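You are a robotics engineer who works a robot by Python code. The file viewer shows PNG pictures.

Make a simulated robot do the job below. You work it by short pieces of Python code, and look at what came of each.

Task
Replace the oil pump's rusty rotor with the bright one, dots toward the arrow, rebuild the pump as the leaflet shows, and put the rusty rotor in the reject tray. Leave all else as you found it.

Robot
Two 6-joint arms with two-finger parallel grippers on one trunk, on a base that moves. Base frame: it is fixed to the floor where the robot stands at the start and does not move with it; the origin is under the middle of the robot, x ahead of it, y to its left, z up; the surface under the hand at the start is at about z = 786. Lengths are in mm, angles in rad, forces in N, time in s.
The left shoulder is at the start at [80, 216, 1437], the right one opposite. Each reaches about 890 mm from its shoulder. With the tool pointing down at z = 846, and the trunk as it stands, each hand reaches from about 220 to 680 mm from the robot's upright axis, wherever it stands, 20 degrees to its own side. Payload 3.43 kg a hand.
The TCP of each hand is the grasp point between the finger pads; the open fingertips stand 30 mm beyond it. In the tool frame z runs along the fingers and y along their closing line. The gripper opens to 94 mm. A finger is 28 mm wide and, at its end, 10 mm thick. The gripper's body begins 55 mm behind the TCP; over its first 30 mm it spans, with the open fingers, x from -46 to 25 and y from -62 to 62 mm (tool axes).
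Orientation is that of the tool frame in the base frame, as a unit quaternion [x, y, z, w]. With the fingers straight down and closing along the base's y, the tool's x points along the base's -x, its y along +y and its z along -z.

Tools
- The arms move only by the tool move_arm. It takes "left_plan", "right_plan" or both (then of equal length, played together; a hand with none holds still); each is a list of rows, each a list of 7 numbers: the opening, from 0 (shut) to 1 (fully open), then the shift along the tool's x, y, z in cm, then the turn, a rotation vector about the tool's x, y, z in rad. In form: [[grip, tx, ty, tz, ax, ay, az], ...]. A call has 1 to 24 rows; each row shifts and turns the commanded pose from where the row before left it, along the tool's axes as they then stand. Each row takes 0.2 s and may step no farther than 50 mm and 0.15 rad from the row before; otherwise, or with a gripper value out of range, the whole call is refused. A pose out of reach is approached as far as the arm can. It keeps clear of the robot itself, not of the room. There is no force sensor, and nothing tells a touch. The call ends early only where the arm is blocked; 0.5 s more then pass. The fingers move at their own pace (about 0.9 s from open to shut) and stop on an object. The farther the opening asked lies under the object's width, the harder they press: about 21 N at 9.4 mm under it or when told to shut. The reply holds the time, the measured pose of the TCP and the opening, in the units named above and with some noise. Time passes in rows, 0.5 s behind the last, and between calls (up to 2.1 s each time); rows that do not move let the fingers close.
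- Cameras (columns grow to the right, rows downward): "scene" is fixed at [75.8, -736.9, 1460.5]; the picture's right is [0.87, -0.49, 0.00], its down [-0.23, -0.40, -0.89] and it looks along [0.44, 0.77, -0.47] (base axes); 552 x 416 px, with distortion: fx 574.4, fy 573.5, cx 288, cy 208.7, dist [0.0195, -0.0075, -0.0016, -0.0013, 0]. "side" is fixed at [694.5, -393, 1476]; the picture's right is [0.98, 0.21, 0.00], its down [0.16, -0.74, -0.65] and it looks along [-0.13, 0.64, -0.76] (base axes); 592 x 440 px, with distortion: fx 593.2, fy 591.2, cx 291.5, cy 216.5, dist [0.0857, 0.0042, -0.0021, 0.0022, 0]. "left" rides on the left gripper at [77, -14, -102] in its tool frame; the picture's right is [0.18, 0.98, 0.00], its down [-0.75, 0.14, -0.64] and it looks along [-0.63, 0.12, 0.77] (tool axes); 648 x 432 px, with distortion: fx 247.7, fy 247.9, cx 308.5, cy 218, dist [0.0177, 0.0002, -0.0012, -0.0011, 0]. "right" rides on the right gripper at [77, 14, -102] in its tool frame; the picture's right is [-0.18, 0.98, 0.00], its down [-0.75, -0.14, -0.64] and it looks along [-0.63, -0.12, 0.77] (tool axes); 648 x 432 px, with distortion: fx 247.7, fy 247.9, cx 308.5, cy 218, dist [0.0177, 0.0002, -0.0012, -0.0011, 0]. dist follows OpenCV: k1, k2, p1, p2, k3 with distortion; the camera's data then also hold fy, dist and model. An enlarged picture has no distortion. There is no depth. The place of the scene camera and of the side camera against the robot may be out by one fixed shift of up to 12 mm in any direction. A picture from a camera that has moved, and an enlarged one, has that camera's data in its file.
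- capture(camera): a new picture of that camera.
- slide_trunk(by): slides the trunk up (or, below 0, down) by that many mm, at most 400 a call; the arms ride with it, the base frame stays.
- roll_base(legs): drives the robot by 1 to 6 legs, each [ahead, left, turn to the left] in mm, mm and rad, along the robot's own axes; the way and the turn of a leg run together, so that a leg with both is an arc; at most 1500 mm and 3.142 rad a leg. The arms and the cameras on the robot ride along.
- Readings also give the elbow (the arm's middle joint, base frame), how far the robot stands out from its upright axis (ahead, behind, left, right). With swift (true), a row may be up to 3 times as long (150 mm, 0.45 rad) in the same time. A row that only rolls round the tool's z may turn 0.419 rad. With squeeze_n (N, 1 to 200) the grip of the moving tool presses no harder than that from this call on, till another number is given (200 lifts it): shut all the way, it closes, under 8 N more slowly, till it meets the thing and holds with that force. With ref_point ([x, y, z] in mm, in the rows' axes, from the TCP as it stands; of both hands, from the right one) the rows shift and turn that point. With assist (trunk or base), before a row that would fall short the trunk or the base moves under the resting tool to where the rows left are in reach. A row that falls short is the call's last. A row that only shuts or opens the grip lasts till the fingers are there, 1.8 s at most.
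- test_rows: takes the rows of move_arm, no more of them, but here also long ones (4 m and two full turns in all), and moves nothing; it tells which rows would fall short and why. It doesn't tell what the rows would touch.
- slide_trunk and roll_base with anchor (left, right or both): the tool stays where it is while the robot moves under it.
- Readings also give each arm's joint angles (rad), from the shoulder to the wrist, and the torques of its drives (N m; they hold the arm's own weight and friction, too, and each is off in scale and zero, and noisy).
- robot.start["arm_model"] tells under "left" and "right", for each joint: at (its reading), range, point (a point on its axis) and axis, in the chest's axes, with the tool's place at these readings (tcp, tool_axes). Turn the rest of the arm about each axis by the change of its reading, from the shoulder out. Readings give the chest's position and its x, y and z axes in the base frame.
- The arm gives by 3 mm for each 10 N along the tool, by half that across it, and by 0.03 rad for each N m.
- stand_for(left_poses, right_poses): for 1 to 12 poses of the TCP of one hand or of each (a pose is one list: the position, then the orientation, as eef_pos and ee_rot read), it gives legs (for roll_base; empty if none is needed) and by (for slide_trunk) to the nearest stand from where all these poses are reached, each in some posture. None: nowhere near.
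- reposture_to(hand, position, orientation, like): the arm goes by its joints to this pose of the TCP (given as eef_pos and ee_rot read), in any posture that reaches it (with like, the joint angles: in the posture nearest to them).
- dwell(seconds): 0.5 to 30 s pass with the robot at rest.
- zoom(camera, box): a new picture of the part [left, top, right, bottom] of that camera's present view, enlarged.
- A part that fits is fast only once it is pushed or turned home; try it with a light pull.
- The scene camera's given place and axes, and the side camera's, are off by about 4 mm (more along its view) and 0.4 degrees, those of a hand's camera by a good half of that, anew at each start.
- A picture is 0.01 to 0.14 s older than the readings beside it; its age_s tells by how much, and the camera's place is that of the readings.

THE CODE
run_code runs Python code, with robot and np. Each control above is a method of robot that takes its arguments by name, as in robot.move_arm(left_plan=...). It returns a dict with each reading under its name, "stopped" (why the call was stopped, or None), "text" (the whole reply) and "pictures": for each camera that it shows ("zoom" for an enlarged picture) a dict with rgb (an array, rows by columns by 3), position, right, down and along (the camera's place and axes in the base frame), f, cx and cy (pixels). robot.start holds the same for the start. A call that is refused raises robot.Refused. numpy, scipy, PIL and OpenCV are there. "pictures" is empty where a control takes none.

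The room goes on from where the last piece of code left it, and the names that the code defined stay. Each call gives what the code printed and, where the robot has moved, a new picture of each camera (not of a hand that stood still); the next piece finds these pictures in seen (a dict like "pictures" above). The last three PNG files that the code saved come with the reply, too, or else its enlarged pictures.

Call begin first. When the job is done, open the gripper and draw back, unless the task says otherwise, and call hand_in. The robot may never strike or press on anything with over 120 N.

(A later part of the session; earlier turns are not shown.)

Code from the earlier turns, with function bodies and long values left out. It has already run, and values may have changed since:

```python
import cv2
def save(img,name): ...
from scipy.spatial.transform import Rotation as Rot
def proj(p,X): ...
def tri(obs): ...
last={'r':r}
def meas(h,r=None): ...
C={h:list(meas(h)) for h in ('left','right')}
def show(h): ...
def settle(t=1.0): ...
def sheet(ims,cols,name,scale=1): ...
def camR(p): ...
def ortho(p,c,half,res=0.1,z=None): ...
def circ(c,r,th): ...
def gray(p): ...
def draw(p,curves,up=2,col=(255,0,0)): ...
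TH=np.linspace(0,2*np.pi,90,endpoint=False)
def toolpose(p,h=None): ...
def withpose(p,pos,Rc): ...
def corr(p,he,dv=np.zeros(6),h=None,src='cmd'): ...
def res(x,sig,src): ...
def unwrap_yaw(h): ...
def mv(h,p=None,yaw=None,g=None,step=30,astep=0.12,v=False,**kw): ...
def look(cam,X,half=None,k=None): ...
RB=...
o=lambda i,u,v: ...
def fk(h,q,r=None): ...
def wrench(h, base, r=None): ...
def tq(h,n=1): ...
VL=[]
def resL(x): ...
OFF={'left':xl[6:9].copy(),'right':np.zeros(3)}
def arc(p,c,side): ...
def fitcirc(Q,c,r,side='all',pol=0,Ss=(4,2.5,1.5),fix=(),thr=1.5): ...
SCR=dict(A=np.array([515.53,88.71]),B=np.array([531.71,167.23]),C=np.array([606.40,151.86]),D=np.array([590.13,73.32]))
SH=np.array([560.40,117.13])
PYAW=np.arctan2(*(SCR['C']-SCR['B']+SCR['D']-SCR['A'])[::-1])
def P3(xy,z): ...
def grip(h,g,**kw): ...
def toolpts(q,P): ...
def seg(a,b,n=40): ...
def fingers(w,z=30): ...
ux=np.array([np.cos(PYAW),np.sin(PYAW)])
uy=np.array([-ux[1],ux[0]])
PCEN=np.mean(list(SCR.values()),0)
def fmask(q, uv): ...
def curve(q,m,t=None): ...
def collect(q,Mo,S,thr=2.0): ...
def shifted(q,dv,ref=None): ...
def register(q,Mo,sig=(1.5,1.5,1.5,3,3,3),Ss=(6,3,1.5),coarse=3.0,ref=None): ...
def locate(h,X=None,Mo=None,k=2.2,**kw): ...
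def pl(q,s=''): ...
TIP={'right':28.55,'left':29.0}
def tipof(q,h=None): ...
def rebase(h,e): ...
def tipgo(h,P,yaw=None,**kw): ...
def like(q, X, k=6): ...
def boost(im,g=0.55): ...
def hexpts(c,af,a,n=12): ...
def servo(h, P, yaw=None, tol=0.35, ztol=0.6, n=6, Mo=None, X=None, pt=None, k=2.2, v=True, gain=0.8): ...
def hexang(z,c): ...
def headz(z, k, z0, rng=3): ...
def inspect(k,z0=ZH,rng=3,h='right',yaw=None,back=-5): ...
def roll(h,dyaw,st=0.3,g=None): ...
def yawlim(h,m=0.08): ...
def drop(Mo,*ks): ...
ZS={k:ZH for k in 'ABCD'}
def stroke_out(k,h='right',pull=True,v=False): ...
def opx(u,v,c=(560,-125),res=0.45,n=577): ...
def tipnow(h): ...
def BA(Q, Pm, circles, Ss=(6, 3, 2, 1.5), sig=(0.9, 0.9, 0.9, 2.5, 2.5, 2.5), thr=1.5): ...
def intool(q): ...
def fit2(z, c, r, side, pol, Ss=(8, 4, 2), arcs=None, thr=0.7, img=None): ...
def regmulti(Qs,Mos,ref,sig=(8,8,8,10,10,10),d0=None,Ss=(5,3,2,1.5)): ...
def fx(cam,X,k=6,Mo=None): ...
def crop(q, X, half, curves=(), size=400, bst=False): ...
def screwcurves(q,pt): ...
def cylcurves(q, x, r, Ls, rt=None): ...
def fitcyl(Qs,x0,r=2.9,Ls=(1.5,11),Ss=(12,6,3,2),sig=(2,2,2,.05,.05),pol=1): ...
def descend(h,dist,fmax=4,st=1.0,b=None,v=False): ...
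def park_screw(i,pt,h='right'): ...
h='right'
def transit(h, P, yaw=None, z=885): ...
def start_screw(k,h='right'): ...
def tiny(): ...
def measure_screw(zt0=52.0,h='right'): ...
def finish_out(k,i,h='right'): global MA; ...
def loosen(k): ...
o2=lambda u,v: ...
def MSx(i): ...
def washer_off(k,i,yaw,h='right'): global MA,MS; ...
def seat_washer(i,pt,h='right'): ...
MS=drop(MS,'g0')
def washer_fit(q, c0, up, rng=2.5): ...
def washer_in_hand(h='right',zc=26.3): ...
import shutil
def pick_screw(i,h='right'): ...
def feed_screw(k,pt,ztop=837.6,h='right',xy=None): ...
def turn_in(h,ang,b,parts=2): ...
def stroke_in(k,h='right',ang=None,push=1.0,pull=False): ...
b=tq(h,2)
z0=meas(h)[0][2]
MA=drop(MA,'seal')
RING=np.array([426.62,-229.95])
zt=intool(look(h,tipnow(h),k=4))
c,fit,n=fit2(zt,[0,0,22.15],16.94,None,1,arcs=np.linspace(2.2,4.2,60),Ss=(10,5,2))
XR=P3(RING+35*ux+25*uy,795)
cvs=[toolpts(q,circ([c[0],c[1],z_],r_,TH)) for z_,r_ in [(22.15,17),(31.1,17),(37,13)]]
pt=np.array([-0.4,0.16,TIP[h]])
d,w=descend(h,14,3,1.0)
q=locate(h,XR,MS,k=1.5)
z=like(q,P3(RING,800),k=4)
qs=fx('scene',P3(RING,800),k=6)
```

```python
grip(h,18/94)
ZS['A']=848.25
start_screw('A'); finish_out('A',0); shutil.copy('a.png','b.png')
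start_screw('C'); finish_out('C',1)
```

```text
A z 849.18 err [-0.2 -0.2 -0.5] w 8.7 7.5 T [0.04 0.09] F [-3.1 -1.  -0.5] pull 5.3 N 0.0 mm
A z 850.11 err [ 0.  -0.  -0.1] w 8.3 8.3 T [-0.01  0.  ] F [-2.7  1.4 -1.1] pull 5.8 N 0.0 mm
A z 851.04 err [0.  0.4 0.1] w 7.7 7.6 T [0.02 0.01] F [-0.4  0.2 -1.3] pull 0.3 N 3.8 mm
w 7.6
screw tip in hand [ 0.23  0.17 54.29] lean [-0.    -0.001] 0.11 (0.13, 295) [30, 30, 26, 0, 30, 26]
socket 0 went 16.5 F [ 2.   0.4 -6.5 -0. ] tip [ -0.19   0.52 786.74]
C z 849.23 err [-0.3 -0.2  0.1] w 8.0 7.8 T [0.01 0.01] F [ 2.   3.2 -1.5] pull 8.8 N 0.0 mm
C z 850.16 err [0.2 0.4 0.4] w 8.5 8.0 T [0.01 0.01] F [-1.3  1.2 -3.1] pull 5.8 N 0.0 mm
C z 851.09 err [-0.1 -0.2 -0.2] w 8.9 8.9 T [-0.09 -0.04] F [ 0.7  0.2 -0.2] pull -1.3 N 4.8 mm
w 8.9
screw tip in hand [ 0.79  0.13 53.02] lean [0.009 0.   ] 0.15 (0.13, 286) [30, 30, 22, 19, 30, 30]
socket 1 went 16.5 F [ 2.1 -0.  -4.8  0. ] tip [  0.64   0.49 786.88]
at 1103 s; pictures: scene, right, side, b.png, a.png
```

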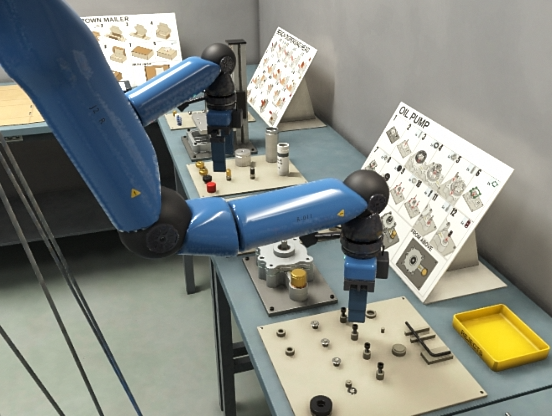

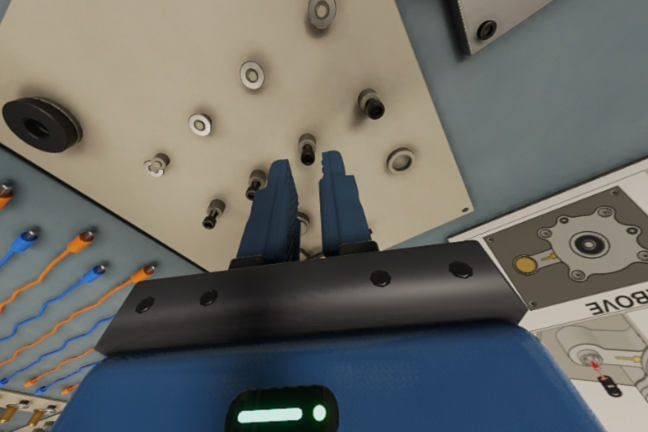

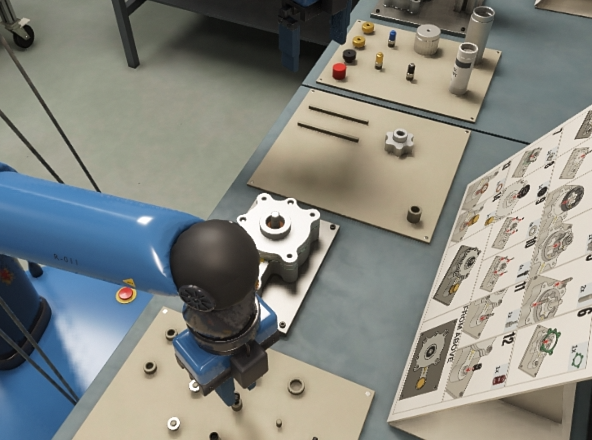

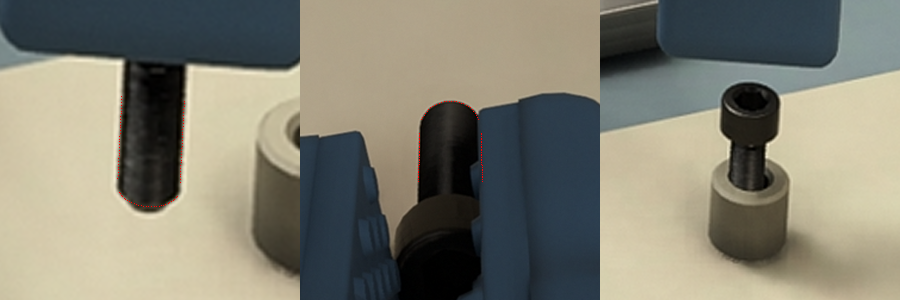

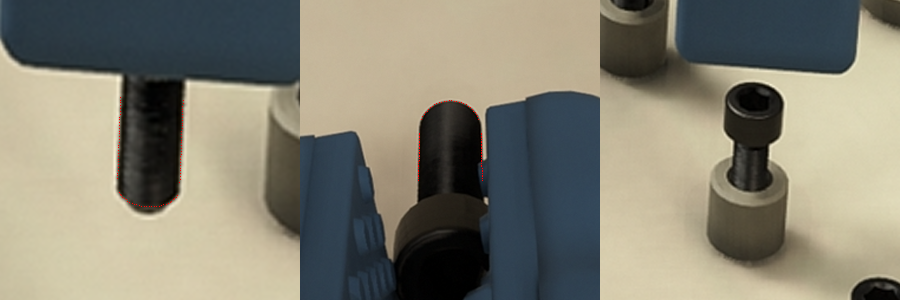

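```python
transit('right',[520,-230],-0.2,z=900)
h='left'
RB['left']=np.mean([(Rot.concatenate([q['cmd'][1],toolpose(q)[1],q['tcp'][1]]).mean()*q['cmd'][1].inv()).as_rotvec()*1000 for q in VL],0); print(RB)
rebase('left',OFF['left'])
VC=[]
grip(h,0.8)
for yaw,dz in [(-0.2,885),(0.9,890),(2.0,885),(-1.3,890),(-2.4,885),(-3.3,890)]:
    tipgo(h,P3(PCEN,dz),yaw); settle(0.5); q=locate(h,Mo=MA,k=2.0); VC.append(q); pl(q)
MP_={k:MA[k] for k in ('p0','p1','p2','p3','cap')}
MC={}
for k in 'ABCD':
    r_=fitcirc(VC,P3(SCR[k],837.6),3.9,'all',1,Ss=(4,2,1.5)); print(k,r_); MC['o'+k]=dict(v=r_[0],side='all',pol=1)
for nm,z_,r0,side,pol in [('bi',850.8,13.3,'all',0),('bo',850.8,21.7,'all',0),('shaft',867.3,5.6,'far',0),('d1',837.6,4.9,'all',1),('d2',837.6,4.9,'all',1)]:
    c=SH if nm[0]!='d' else MA[nm]['v'][:2]
    r_=fitcirc(VC,P3(c,z_),r0,side,pol,Ss=(4,2,1.5)); print(nm,r_); MC[nm]=dict(v=r_[0],side=side,pol=pol)
sheet([draw(q,[curve(q,m)[1] for m in {**MA,**MC}.values()],1) for q in (VC[0],VC[2],VC[3],VC[5])],2,'a.png')
grip(h,19.5/94); tipgo(h,P3(SCR['B'],880),PYAW)
q=servo(h,P3(SCR['B'],843),Mo=MA,tol=0.8,ztol=1,v=False); d,w=descend(h,9,3,0.7); q=locate(h,Mo=MA); print(d,w,tipof(q),q['fit'])
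mv(h,C[h][0]+[0,0,40])
```

```text
{'right': array([-0.748, -1.565, -0.376]), 'left': array([-0.628,  1.448, -0.335])}
 true [-1.26  0.1  -0.56] [3.8 1.9 1.2] tcp [-0.1 -0.4  0.2] cam [-0.6 -0.2  0.3] (0.3, 385)
 true [ 0.26  0.03 -0.74] [-1.  -0.3 -2.2] tcp [ 0.8 -0.6 -1.5] cam [ 2.7 -0.6 -0.2] (0.25, 271)
 true [ 0.44 -0.63 -1.19] [ 0.7  5.8 -3.9] tcp [-0.6 -1.3 -1.8] cam [ 2.  -1.3 -1.6] (0.36, 316)
 true [ 0.33  0.25 -0.06] [ 2.2 -1.4 -1.6] tcp [ 1.5 -0.7 -0.5] cam [ 1.9 -0.2 -0.1] (0.23, 323)
 true [ 0.99 -0.05 -0.24] [6.1 4.1 0.8] tcp [ 1.  -1.5  0.4] cam [2.2 0.2 0.8] (0.32, 353)
 true [ 0.74 -0.55 -0.01] [-0.8  0.7 -0.4] tcp [ 1.2 -0.2  0. ] cam [ 2.7 -0.7 -0.4] (0.38, 318)
A (array([515.478,  88.837, 838.469,   3.949]), 0.28, 270)
B (array([531.634, 167.495, 837.939,   3.813]), 0.22, 355)
C (array([606.403, 151.751, 838.517,   4.007]), 0.21, 266)
D (array([590.034,  73.319, 838.488,   3.989]), 0.29, 312)
bi (array([560.269, 117.077, 851.594,  13.581]), 0.25, 328)
bo (array([560.083, 117.503, 850.865,  21.718]), 0.42, 315)
shaft (array([560.86 , 116.822, 868.353,   5.352]), 0.43, 216)
d1 (array([512.15 , 122.534, 837.594,   4.761]), 0.46, 359)
d2 (array([570.799, 168.659, 837.466,   4.759]), 0.41, 358)
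7.000000000000001 [ 1.83  -0.854 -4.801  0.024] [532.707 166.942 838.087] (0.31, 273)
at 1141 s; pictures: scene, right, left, side, a.png
```

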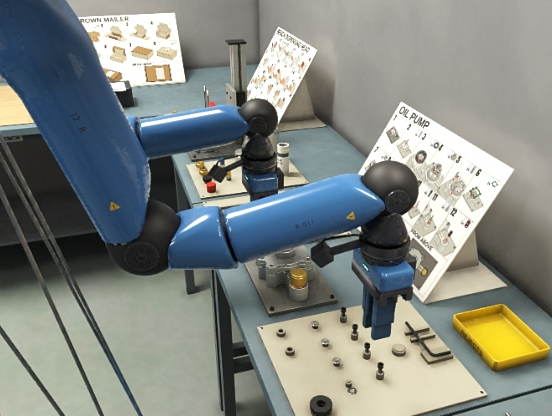

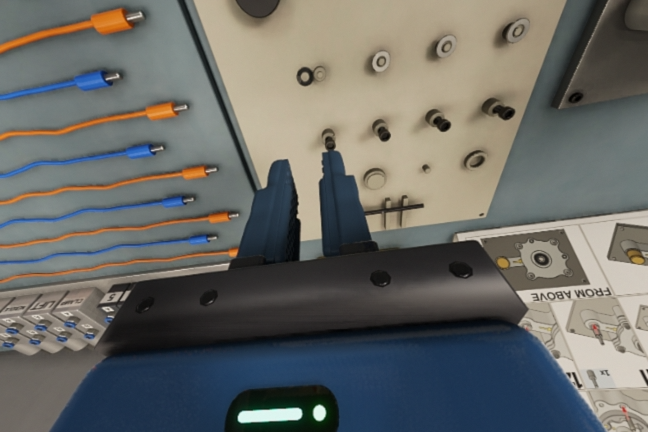

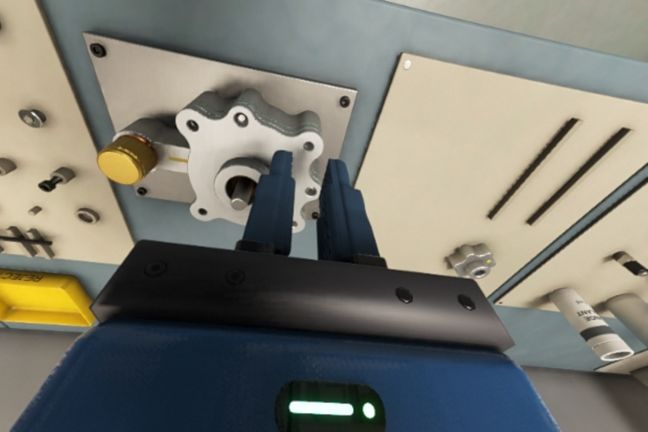

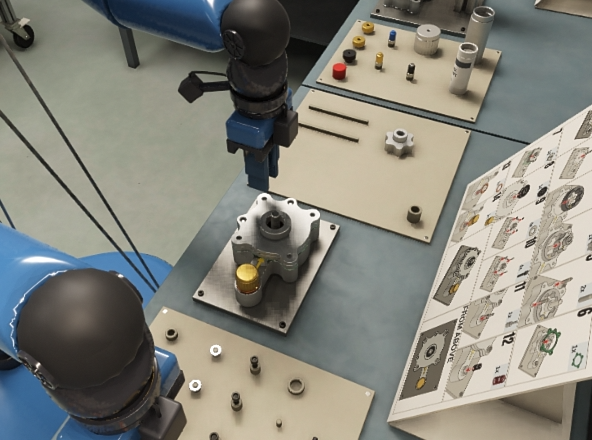

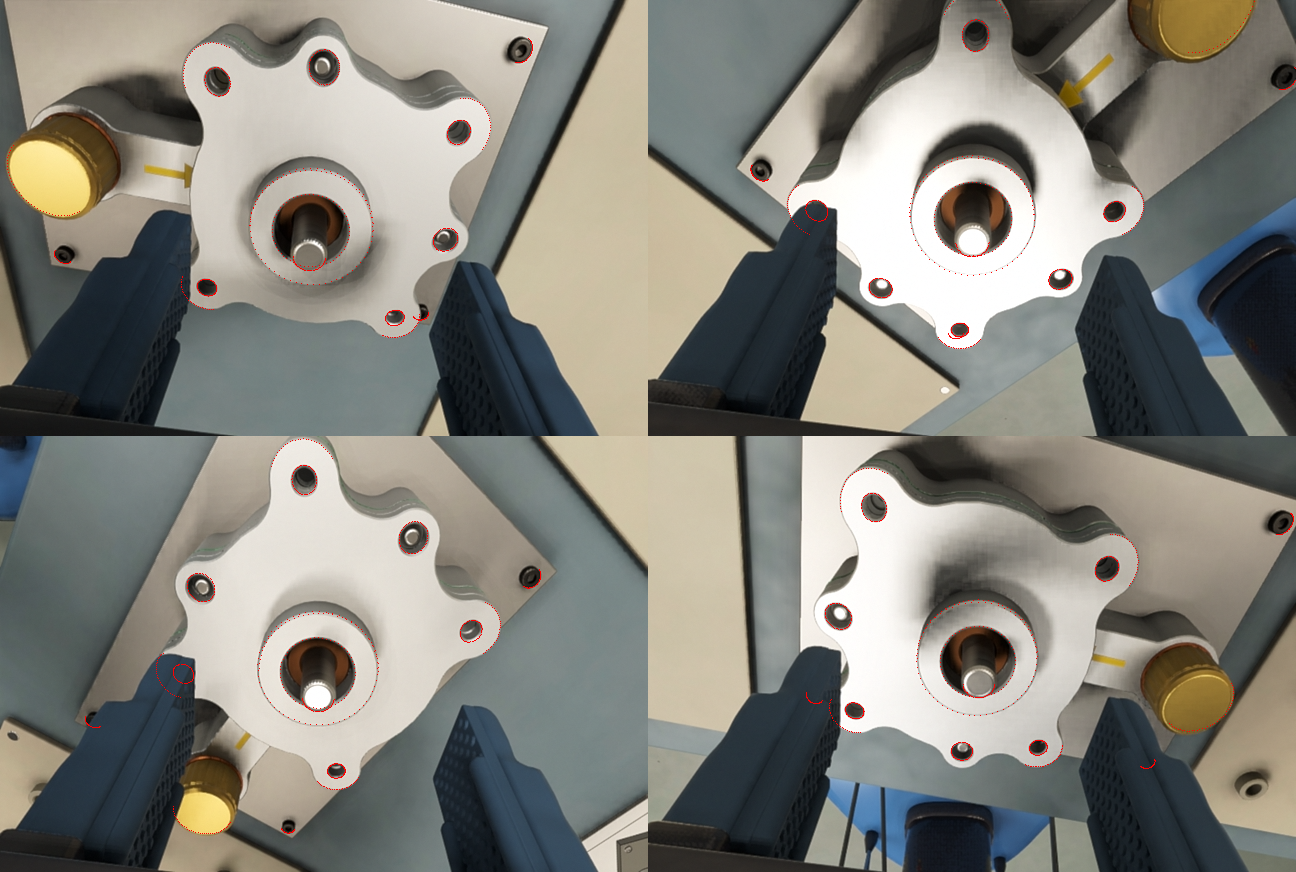

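```python
TIP['left']=29.25
MA={**MP_,**{k:MA[k] for k in ('lA','lB','lC','lD','d1','d2')},**{k:MC[k] for k in ('oA','oB','oC','oD','bi')},'boss':MA['boss']}
grip(h,1); VT=[]
for yaw,P in [(-0.2,[600,410,880]),(-1.6,[590,410,880]),(1.0,[590,400,880])]:
    tipgo(h,P,yaw); settle(0.5); VT.append(look(h,[585,410,793],k=2))
VB=[]
for yaw,P in [(0.8,[690,380,880]),(-0.2,[700,385,880]),(-1.4,[695,390,880])]:
    tipgo(h,P,yaw); settle(0.5); VB.append(look(h,[711,375,810],k=5)); show(h)
sheet([ortho(q,[585,410,793],90,0.45) for q in VT]+[ortho(q,[711,375,808],40,0.2) for q in VB],3,'a.png')
```

```text
left p [690.4 379.5 909.5] yaw 0.799 e [ 0.4  -0.5   0.25] a [-0.003  0.001 -0.001] w 94.0 q [0.031, 0.586, 0.0, 0.972, 0.002, -1.557, 0.77] tq [0.21, 16.5, -0.11, 6.62, 0.14, 0.0, 0.01]
left p [703.2 382.  910.9] yaw -0.206 e [ 3.2  -3.    1.65] a [-0.004  0.004 -0.006] w 94.0 q [0.038, 0.646, 0.0, 0.873, 0.002, -1.522, -0.241] tq [0.19, 17.61, -0.29, 6.49, 0.1, 0.0, 0.03]
left p [698.5 388.7 908.6] yaw -1.405 e [ 3.5  -1.3  -0.65] a [ 0.003  0.    -0.005] w 94.0 q [0.045, 0.621, 0.0, 0.913, -0.002, -1.532, -1.445] tq [0.06, 17.33, -0.16, 6.57, 0.08, 0.02, 0.05]
at 1161 s; pictures: scene, left, side, a.png
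```

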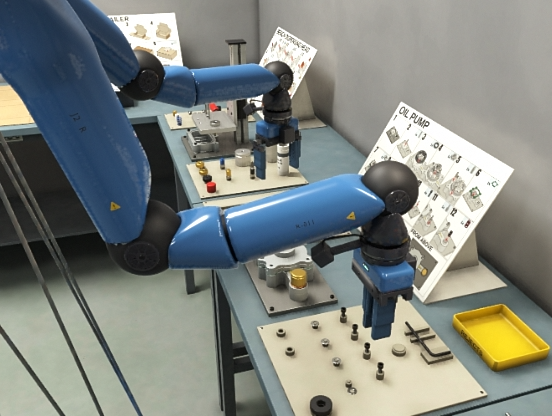

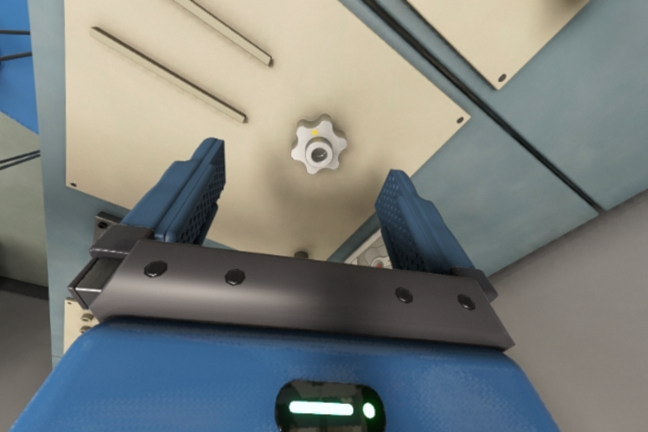

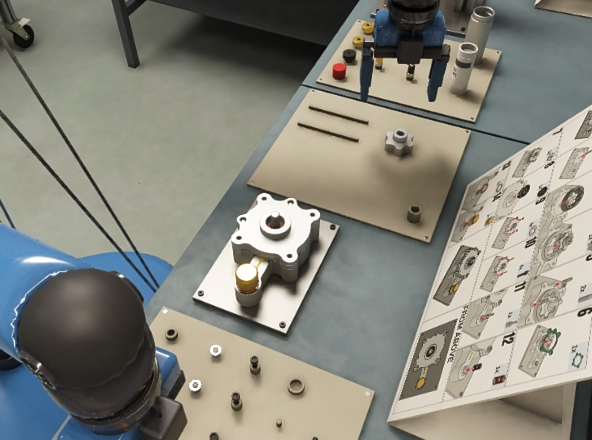

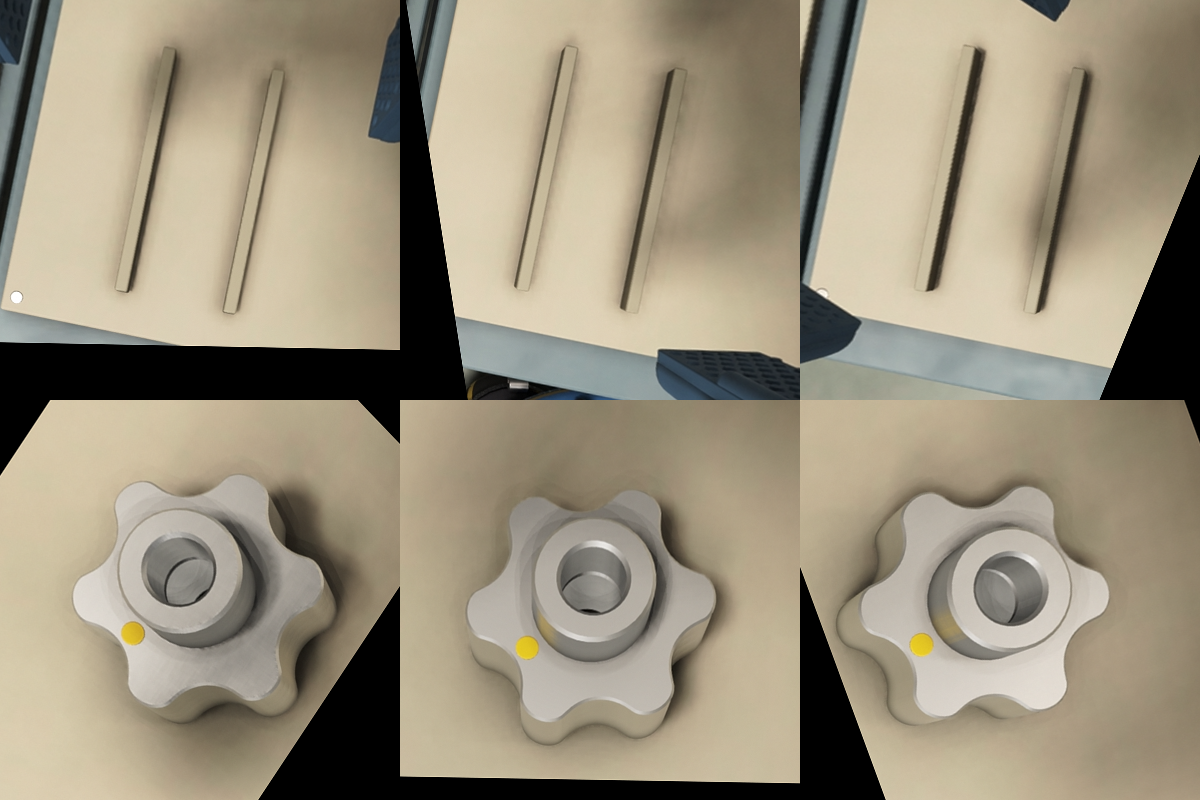

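```python
RAIL=np.array([593.8,410.])
grip(h,56/94); transit(h,SH,PYAW,z=885)
servo(h,P3(SH,860),tol=0.8,ztol=1,Mo=MA,v=False,k=1.9); q=servo(h,P3(SH,839.8),tol=0.35,ztol=0.6,Mo=MA,v=False,k=1.9,n=8); print(q['err'],q['fit'],q['a'])
b=tq(h,2); print(grip(h,0),wrench(h,b)); qg=locate(h,Mo=MA,k=1.9); pl(qg)
for dz in (2,2,3,3,4,4,6,6):
    mv(h,C[h][0]+[0,0,dz],step=3); w=wrench(h,b); print(w.round(1),meas(h)[0],last['r']['left_grip_width'])
    if w[2]>12: break
qs=fx('side',P3(PCEN,845),k=4); qc=fx('scene',P3(PCEN,845),k=4); sheet([qs['rgb'],qc['rgb']],2,'a.png')
```

```text
[ 0.172  0.52  -0.017] (0.45, 396) [ 6.025  0.856 -3.899]
43.3 [ 0.149  0.637  2.712 -0.005]
 true [ 0.24 -0.14 -0.68] [ 8.2 -1.8 -4.8] tcp [ 2.1 -0.8  0.3] cam [ 0.8 -0.3  1. ] (0.4, 427)
[ 0.3  0.   2.4 -0.1] [560.  115.8 871.6] 43.3
[-0.3  0.3  3.6 -0.1] [561.  116.5 873.5] 43.3
[-0.4 -0.3  2.5 -0. ] [561.7 116.2 876.2] 43.3
[-0.5 -0.1  4.5  0. ] [562.9 117.1 878.3] 43.3
[ 0.   0.1  3.9 -0. ] [561.6 116.4 882.6] 43.3
[-0.3  0.3  3.4 -0. ] [562.7 116.3 888.5] 43.3
[-0.1  0.1  2.6 -0. ] [562.3 116.  892.3] 43.3
[-0.3  0.2  2.9 -0. ] [562.  116.7 898. ] 43.3
at 1179 s; pictures: scene, left, side, a.png
```

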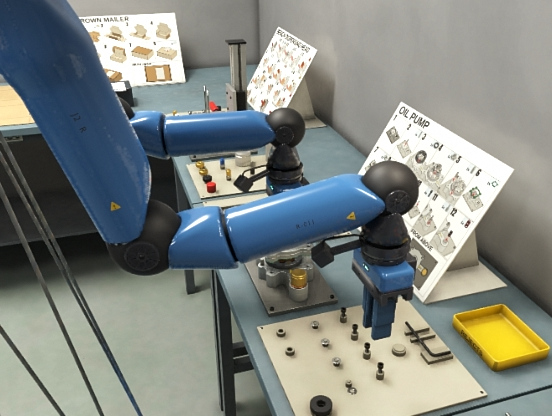

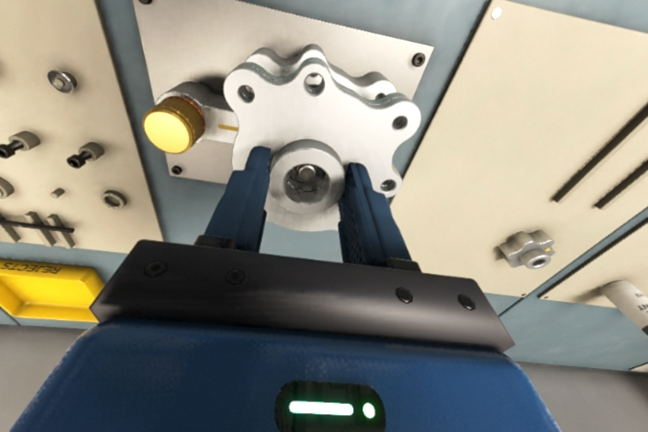

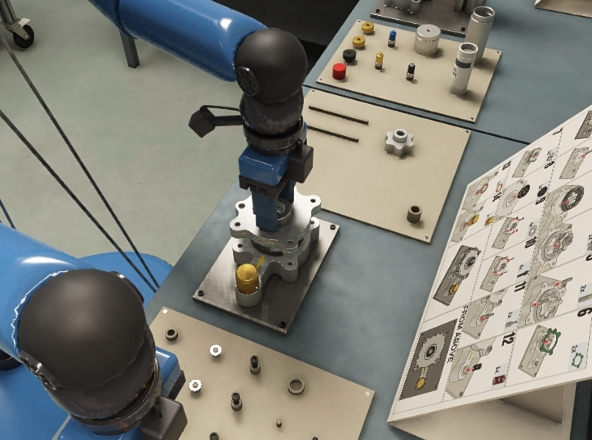

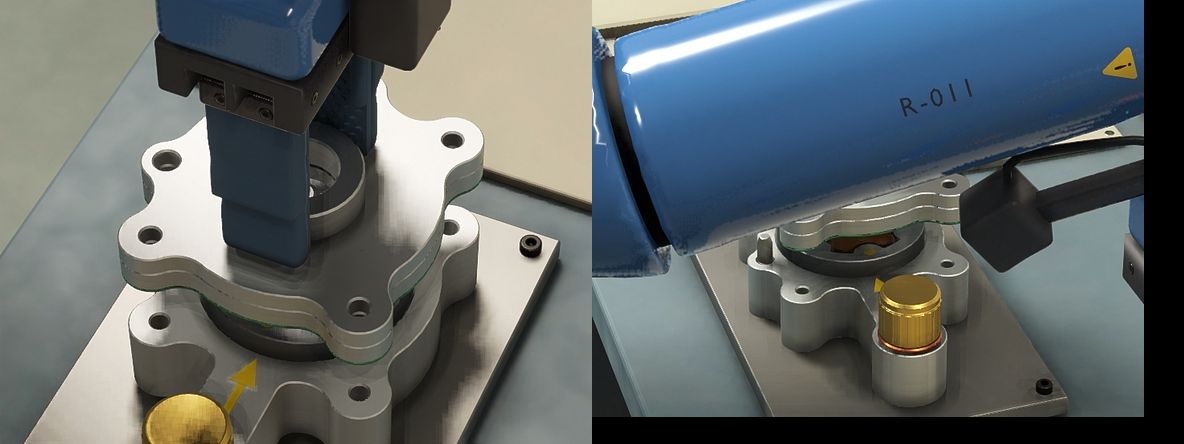

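```python
tipgo('right',[470,-130,880],-0.2); tipgo('right',[440,-260,860],0.0)
settle(15)
qs=fx('side',P3(PCEN-30*uy,850),k=6); qc=fx('scene',P3(PCEN-20*uy,845),k=6); sheet([cv2.resize(qs['rgb'],None,fx=1.1,fy=1.1),cv2.resize(qc['rgb'],None,fx=1.17,fy=1.17)],2,'a.png')
```

```text
at 1197 s; pictures: scene, right, side, a.png
```

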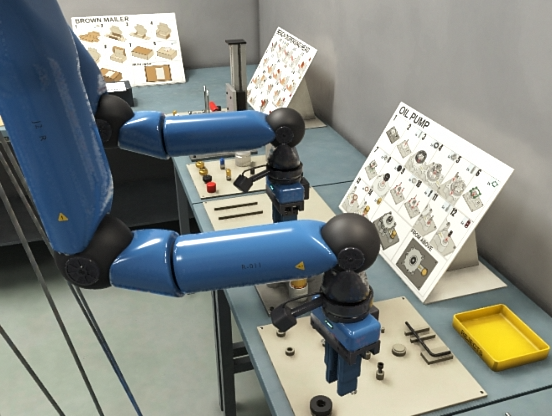

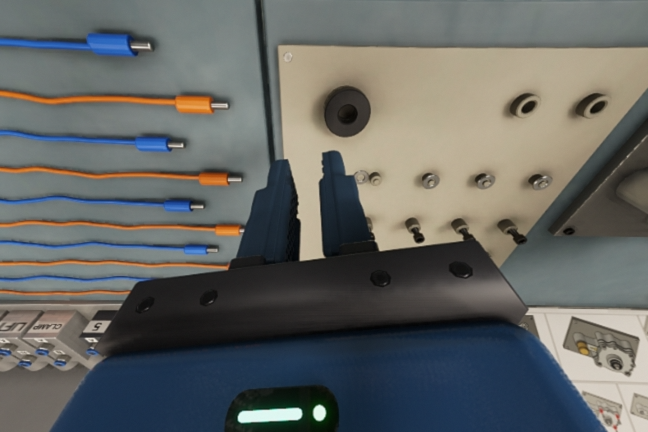

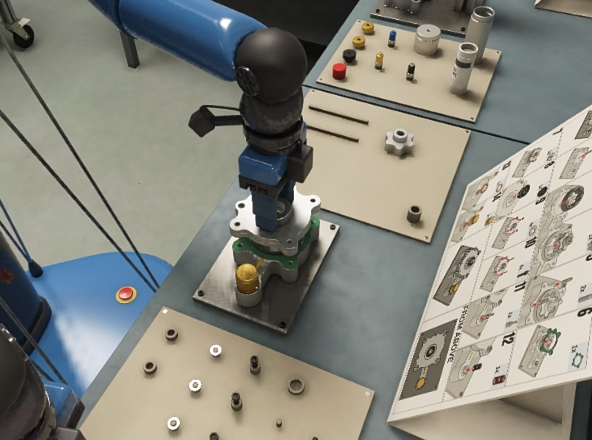

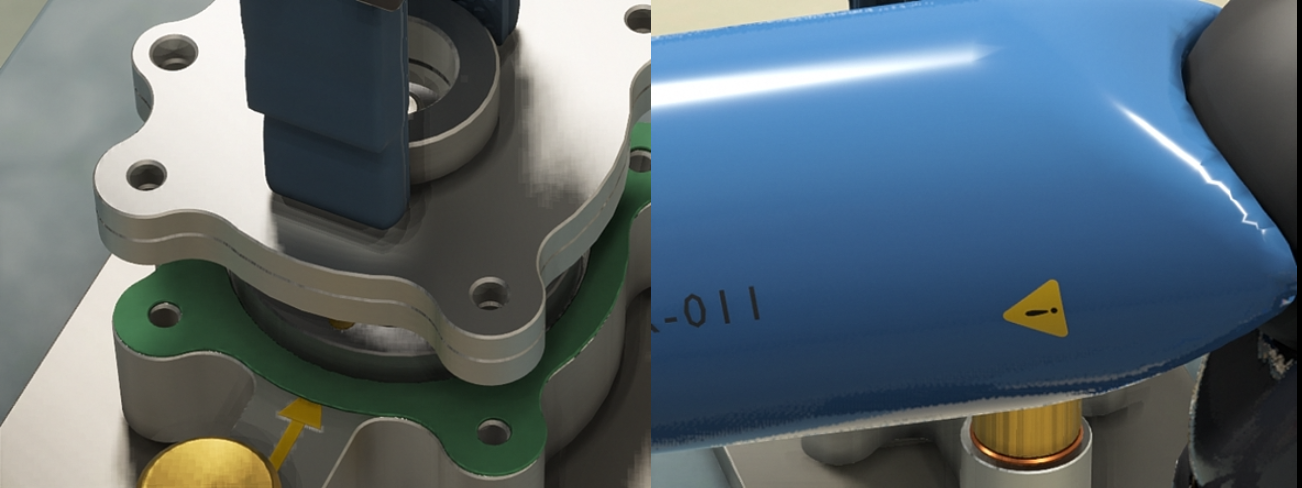

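```python
b=tq(h,2)
mv(h,C[h][0]+[0,0,14],step=5); mv(h,C[h][0]+[0,0,16],step=8); print(wrench(h,b),tipnow(h))
tipgo(h,P3(RAIL,tipnow(h)[2]),step=15); tipgo(h,P3(RAIL,816),step=12); settle(0.5)
d,w=descend(h,14,3.5,1.0); print(d,w,meas(h)[0],tipnow(h))
mv(h,C[h][0]+[0,0,0.5]); grip(h,60/94); mv(h,C[h][0]+[0,0,60],step=15)
CR=C[h][0][:2].copy()
grip(h,0.85); VO=[]
for yaw,dz in [(-0.2,885),(1.2,885),(-1.5,885),(-2.9,885)]:
    tipgo(h,P3(PCEN,dz),yaw); settle(0.5); q=locate(h,Mo=MP_,k=2.0); VO.append(q); pl(q)
tipgo(h,[580,330,890],-1.5)
sheet([q['rgb'] for q in VO],2,'a.png')
```

```text
[-0.021  0.095  0.541 -0.034] [560.4  117.13 899.8 ]
5.0 [ 1.344 -0.428 -6.905  0.074] [596.  407.6 842.1] [593.8 410.  811. ]
 true [ 0.19  1.3  -0.4 ] [ 6.  -2.2 -8.4] tcp [ 1.6  1.1 -0.4] cam [ 1.2  1.3 -0.2] (0.1, 154)
 true [-0.21 -0.35 -0.84] [ 0.8  2.  -3.9] tcp [ 1.1 -1.4 -0.2] cam [ 2.  -1.5 -1.1] (0.13, 67)
 true [ 0.5   1.03 -0.46] [-0.1 -0.8 -4.8] tcp [ 1.6 -0.5  0.3] cam [2.3 0.6 0.2] (0.14, 120)
 true [-0.63  0.91 -1.1 ] [-0.8  4.8 -4.9] tcp [ 0.5 -0.2 -0.5] cam [ 1.7  1.  -1.5] (0.12, 128)
at 1230 s; pictures: scene, left, side, a.png
```

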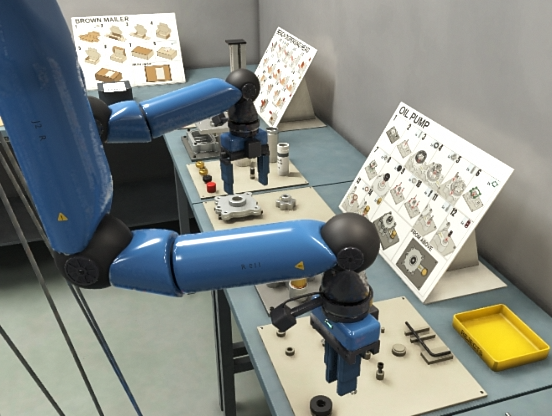

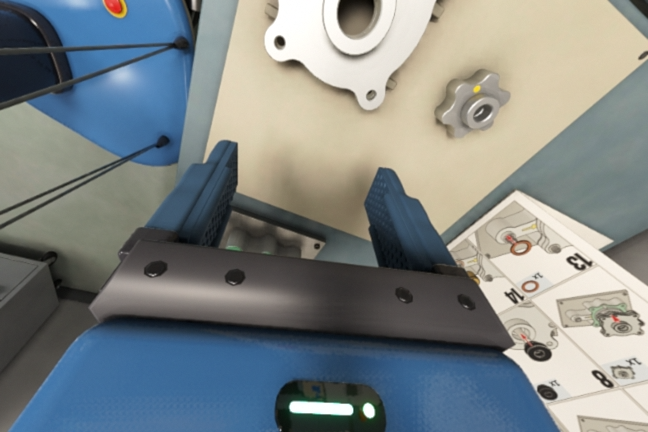

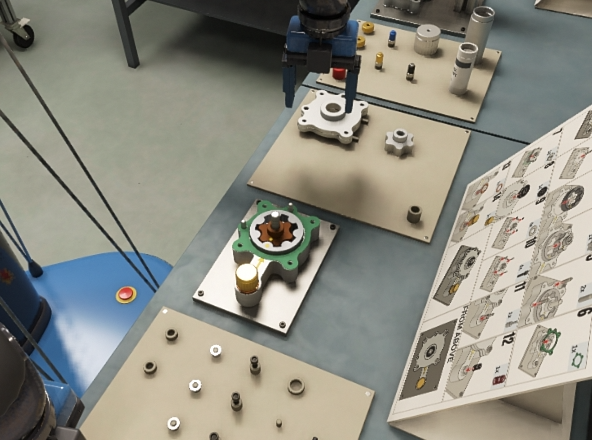

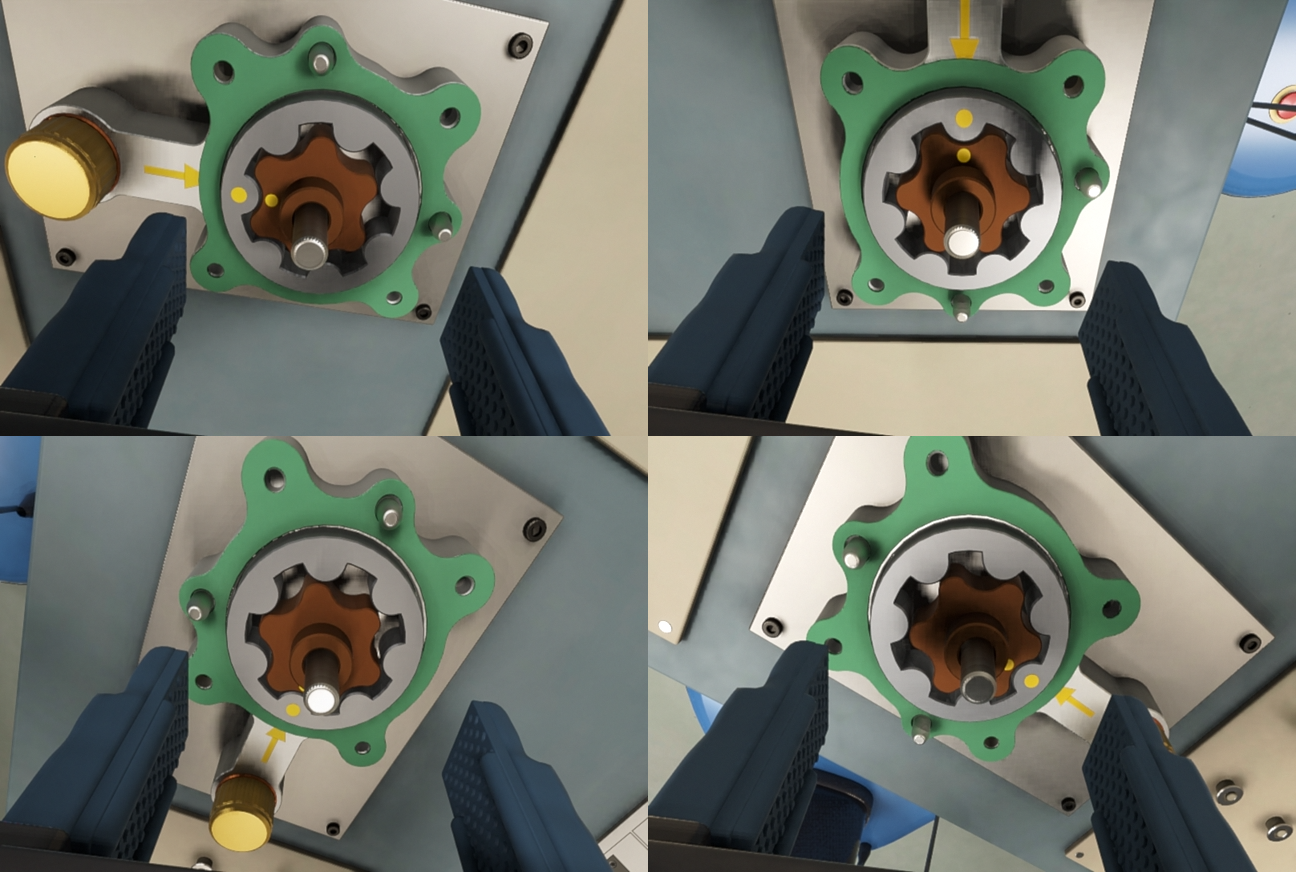

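```python
def yellow(q,X,rad=7):
    # centroid of the yellow dot near base point X
    a=q['rgb'].astype(float); m=(a[...,0]>1.7*a[...,2]+20)&(a[...,1]>1.5*a[...,2]+15)&(a[...,1]>0.7*a[...,0])
    n,lab,st,cen=cv2.connectedComponentsWithStats(m.astype(np.uint8)); uv=proj(q,X)[0]; s=q['f']/((np.array(X)-q['position'])@q['along'])
    ok=[i for i in range(1,n) if np.linalg.norm(cen[i]-uv)<rad*s and 4*s*s<st[i,4]<40*s*s]
    if not ok: return None
    i=min(ok,key=lambda i:np.linalg.norm(cen[i]-uv)); return cen[i]
def tridot(Q,X,rad=5):
    o=[(q,*c) for q in Q for c in [yellow(q,X,rad)] if c is not None]; return tri(o)
DO,e=tridot(VO,P3(PCEN-30*uy,830)); print('outer dot',DO,e,(DO[:2]-PCEN)@ux,(DO[:2]-PCEN)@uy)
DI,e=tridot(VO[:2],P3(SH-15.5*uy,830)); print('inner dot',DI,e,(DI[:2]-SH)@ux,(DI[:2]-SH)@uy)
MO=dict(MP_)
for k in 'ABCD':
    r_=fitcirc(VO,P3(SCR[k],824.5),3.5,'all',1,Ss=(6,3,2,1.5)); print(k,r_); MO['g'+k]=dict(v=r_[0],side='all',pol=1)
for nm,c,z_,r0,side,pol in [('or',PCEN,DO[2]-.4,37,'far',0),('shaft',SH,867.5,5.6,'far',0),('hub',SH,842,11,'all',0),('dw1',MA['d1']['v'][:2],835,2.2,'all',-1),('dw2',MA['d2']['v'][:2],835,2.2,'all',-1)]:
    r_=fitcirc(VO,P3(c,z_),r0,side,pol,Ss=(6,4,2,1.5),thr=0.8); print(nm,r_)
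    if nm in('or',): MO[nm]=dict(v=r_[0],side=side,pol=pol)
sheet([ortho(q,P3(PCEN,DO[2]),60,0.25) for q in VO[:2]],2,'a.png')
```

```text
outer dot [554.623  89.889 830.354] [0.1636531531908854, 0.2598006284324121, 0.20664021904545898, 0.07650844900918985] -0.056085745584719064 -31.04141881332208
inner dot [556.719 101.889 831.278] [0.06590076520432783, 0.06590076520423906] -0.5297574524456371 -15.670290120669844
A (array([515.464,  88.848, 821.11 ,   3.071]), 0.38, 232)
B (array([531.954, 167.775, 822.534,   3.562]), 0.31, 203)
C (array([605.991, 152.495, 822.276,   2.992]), 0.39, 206)
D (array([590.265,  73.629, 820.793,   2.916]), 0.32, 203)
or (array([561.061, 120.461, 830.627,  37.391]), 0.21, 159)
shaft (array([560.431, 117.87 , 869.426,   4.586]), 0.35, 139)
hub (array([560.236, 117.408, 840.532,  11.615]), 0.5, 196)
dw1 (array([512.072, 122.17 , 834.473,   2.448]), 0.23, 228)
dw2 (array([570.586, 168.585, 834.599,   2.314]), 0.25, 237)
at 1230 s; pictures: a.png
```

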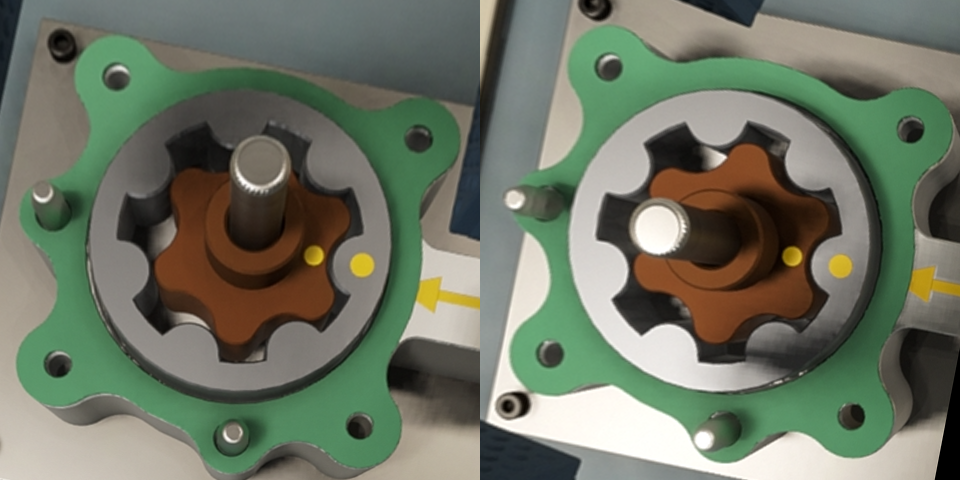

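```python
for k in 'ABCD':
    r_=fitcirc(VO,P3(SCR[k],822.7),3.6,'near',1,Ss=(3,2,1.5),fix=(2,)); print(k,r_); MO['g'+k]=dict(v=r_[0],side='near',pol=1)
a0=np.arctan2(*(-uy)[::-1]); OC=MO['or']['v'][:2].copy(); TEETH={}
for i in range(7):
    a=a0+i*2*np.pi/7; c=OC+31*np.array([np.cos(a),np.sin(a)]); side=(a+np.pi-1.0,a+np.pi+1.0)
    r_=fitcirc(VO,P3(c,830.4),8.0,side,0,Ss=(4,2,1.5),fix=(2,)); d=r_[0][:2]-OC; print(i,r_,np.linalg.norm(d).round(2),round((np.arctan2(d[1],d[0])-a+np.pi)%(2*np.pi)-np.pi,3))
    TEETH['t%d'%i]=dict(v=r_[0],side=side,pol=0)
MO.update(TEETH)
h='right'
grip(h,33/94); transit(h,SH,PYAW,z=890)
servo(h,P3(SH,872),tol=0.8,ztol=1,Mo=MO,v=False,k=1.9); q=servo(h,P3(SH,831.8),tol=0.35,ztol=0.5,Mo=MO,v=False,k=1.9,n=8); print(q['err'],q['fit'],q['a'])
b=tq(h,2); print(grip(h,0),wrench(h,b)); qg=locate(h,Mo=MO,k=1.9); pl(qg)
for dz in (2,2,3,3,4,4,6):
    mv(h,C[h][0]+[0,0,dz],step=3); w=wrench(h,b); print(w.round(1),meas(h)[0],last['r']['right_grip_width'])
    if w[2]>10: break
qs=fx('side',P3(PCEN,845),k=5); qc=fx('scene',P3(PCEN,845),k=5); sheet([qs['rgb'],qc['rgb']],2,'a.png')
```

```text
A (array([515.853,  89.185, 822.7  ,   3.479]), 0.31, 148)
B (array([531.803, 167.469, 822.7  ,   3.428]), 0.28, 149)
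C (array([606.263, 152.273, 822.7  ,   3.319]), 0.23, 145)
D (array([590.514,  73.757, 822.7  ,   3.626]), 0.27, 157)
0 (array([554.396,  90.039, 830.4  ,   7.467]), 0.34, 113) 31.14 -0.012
1 (array([580.848,  96.512, 830.4  ,   7.399]), 0.29, 107) 31.07 -0.004
2 (array([592.271, 121.157, 830.4  ,   7.689]), 0.24, 101) 31.22 0.001
3 (array([579.721, 144.865, 830.4  ,   7.284]), 0.31, 105) 30.72 -0.001
4 (array([553.397, 150.503, 830.4  ,   7.497]), 0.19, 120) 31.0 0.004
5 (array([532.685, 133.312, 830.4  ,   7.503]), 0.21, 120) 31.15 0.002
6 (array([532.701, 106.093, 830.4  ,   7.85 ]), 0.32, 103) 31.79 -0.001
[ 0.072  0.095 -0.008] (0.19, 283) [-0.409 -2.913  1.943]
23.7 [ 0.773  0.589 -0.44   0.004]
 true [0.3  0.03 0.79] [-0.3 -2.8  1.8] tcp [ 0.6 -1.4  1.3] cam [ 0.6 -0.6  0.7] (0.25, 331)
[-0.1 -0.1  1.4  0. ] [560.8 116.6 863. ] 23.6
[-0.1 -0.2  2.3  0. ] [562.5 115.9 863.4] 23.6
[ 0.9  0.1  1.3 -0. ] [561.7 116.8 867.1] 23.6
[-0.2 -0.   1.8  0. ] [561.8 116.7 869.4] 23.6
[ 0.2 -0.1  1.4  0. ] [560.7 117.4 874.9] 23.6
[-0.   0.1  1.5 -0. ] [562.2 116.3 879.4] 23.6
[-0.2 -0.6  2.7  0. ] [561.8 117.3 883.9] 23.6
at 1245 s; pictures: scene, right, side, a.png
```

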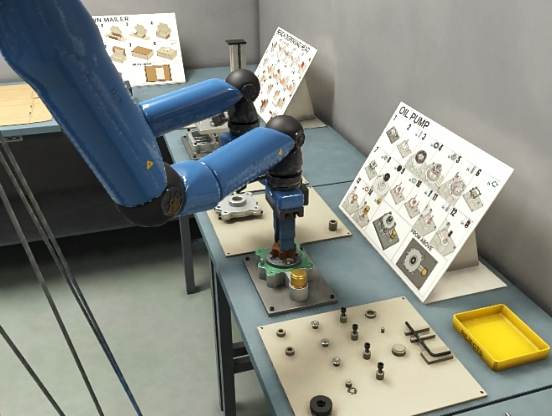

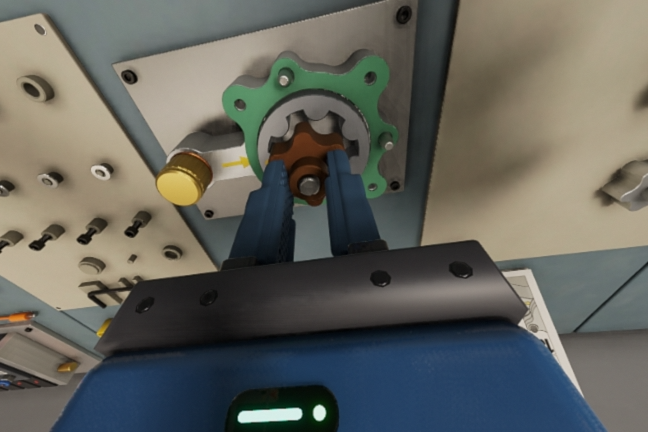

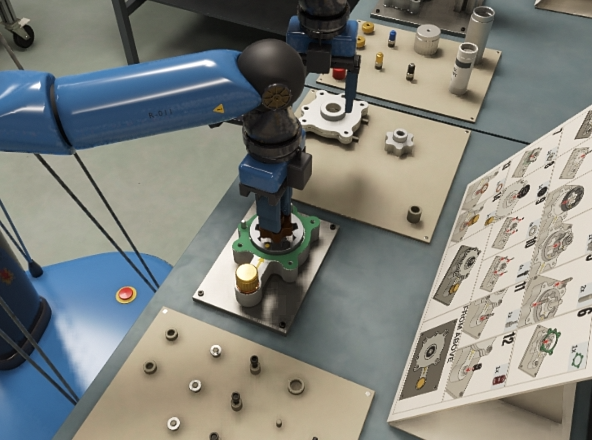

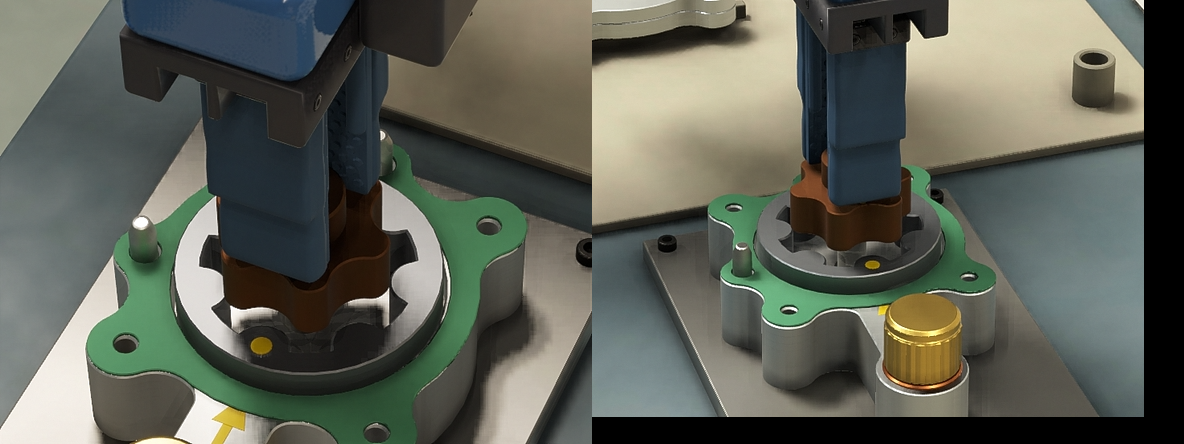

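```python
for dz in (8,10,12,15):
    mv(h,C[h][0]+[0,0,dz],step=5); w=wrench(h,b); print(w.round(1),tipnow(h))
qc=fx('scene',P3(PCEN,855),k=5)
RUST=np.array([440.,-162.])
tipgo(h,[520,-40,tipnow(h)[2]],step=20); tipgo(h,P3(RUST,870),step=20); tipgo(h,P3(RUST,815),step=15); settle(0.5)
d,w=descend(h,16,3,1.0); q=locate(h,P3(RUST+30*ux+20*uy,795),MS,k=1.5); print(d,w,tipof(q),q['fit']); ZRU=tipof(q)[2]
mv(h,C[h][0]+[0,0,0.7]); grip(h,38/94); mv(h,C[h][0]+[0,0,50],step=15)
tipgo(h,[560,-60,885],1.3)
settle(0.5); q=locate(h,Mo=MO,k=2.5); pl(q)
sheet([qc['rgb'],q['rgb']],2,'a.png')
```

```text
[-0.3 -0.2  2.2  0. ] [560.4  117.13 863.8 ]
[-0.1  0.   0.8  0. ] [560.4  117.13 873.8 ]
[-0.2 -0.4  2.7  0. ] [560.4  117.13 885.8 ]
[0.8 0.1 1.  0. ] [560.4  117.13 900.8 ]
9.0 [-0.002 -0.119 -3.42  -0.061] [ 439.947 -162.517  806.962] (0.14, 233)
 true [ 0.33 -0.57  1.31] [-1.1 -0.1  0. ] tcp [ 0.9 -0.5  1.8] cam [ 0.9 -0.2  1. ] (0.36, 69)
at 1266 s; pictures: scene, right, side, a.png
```

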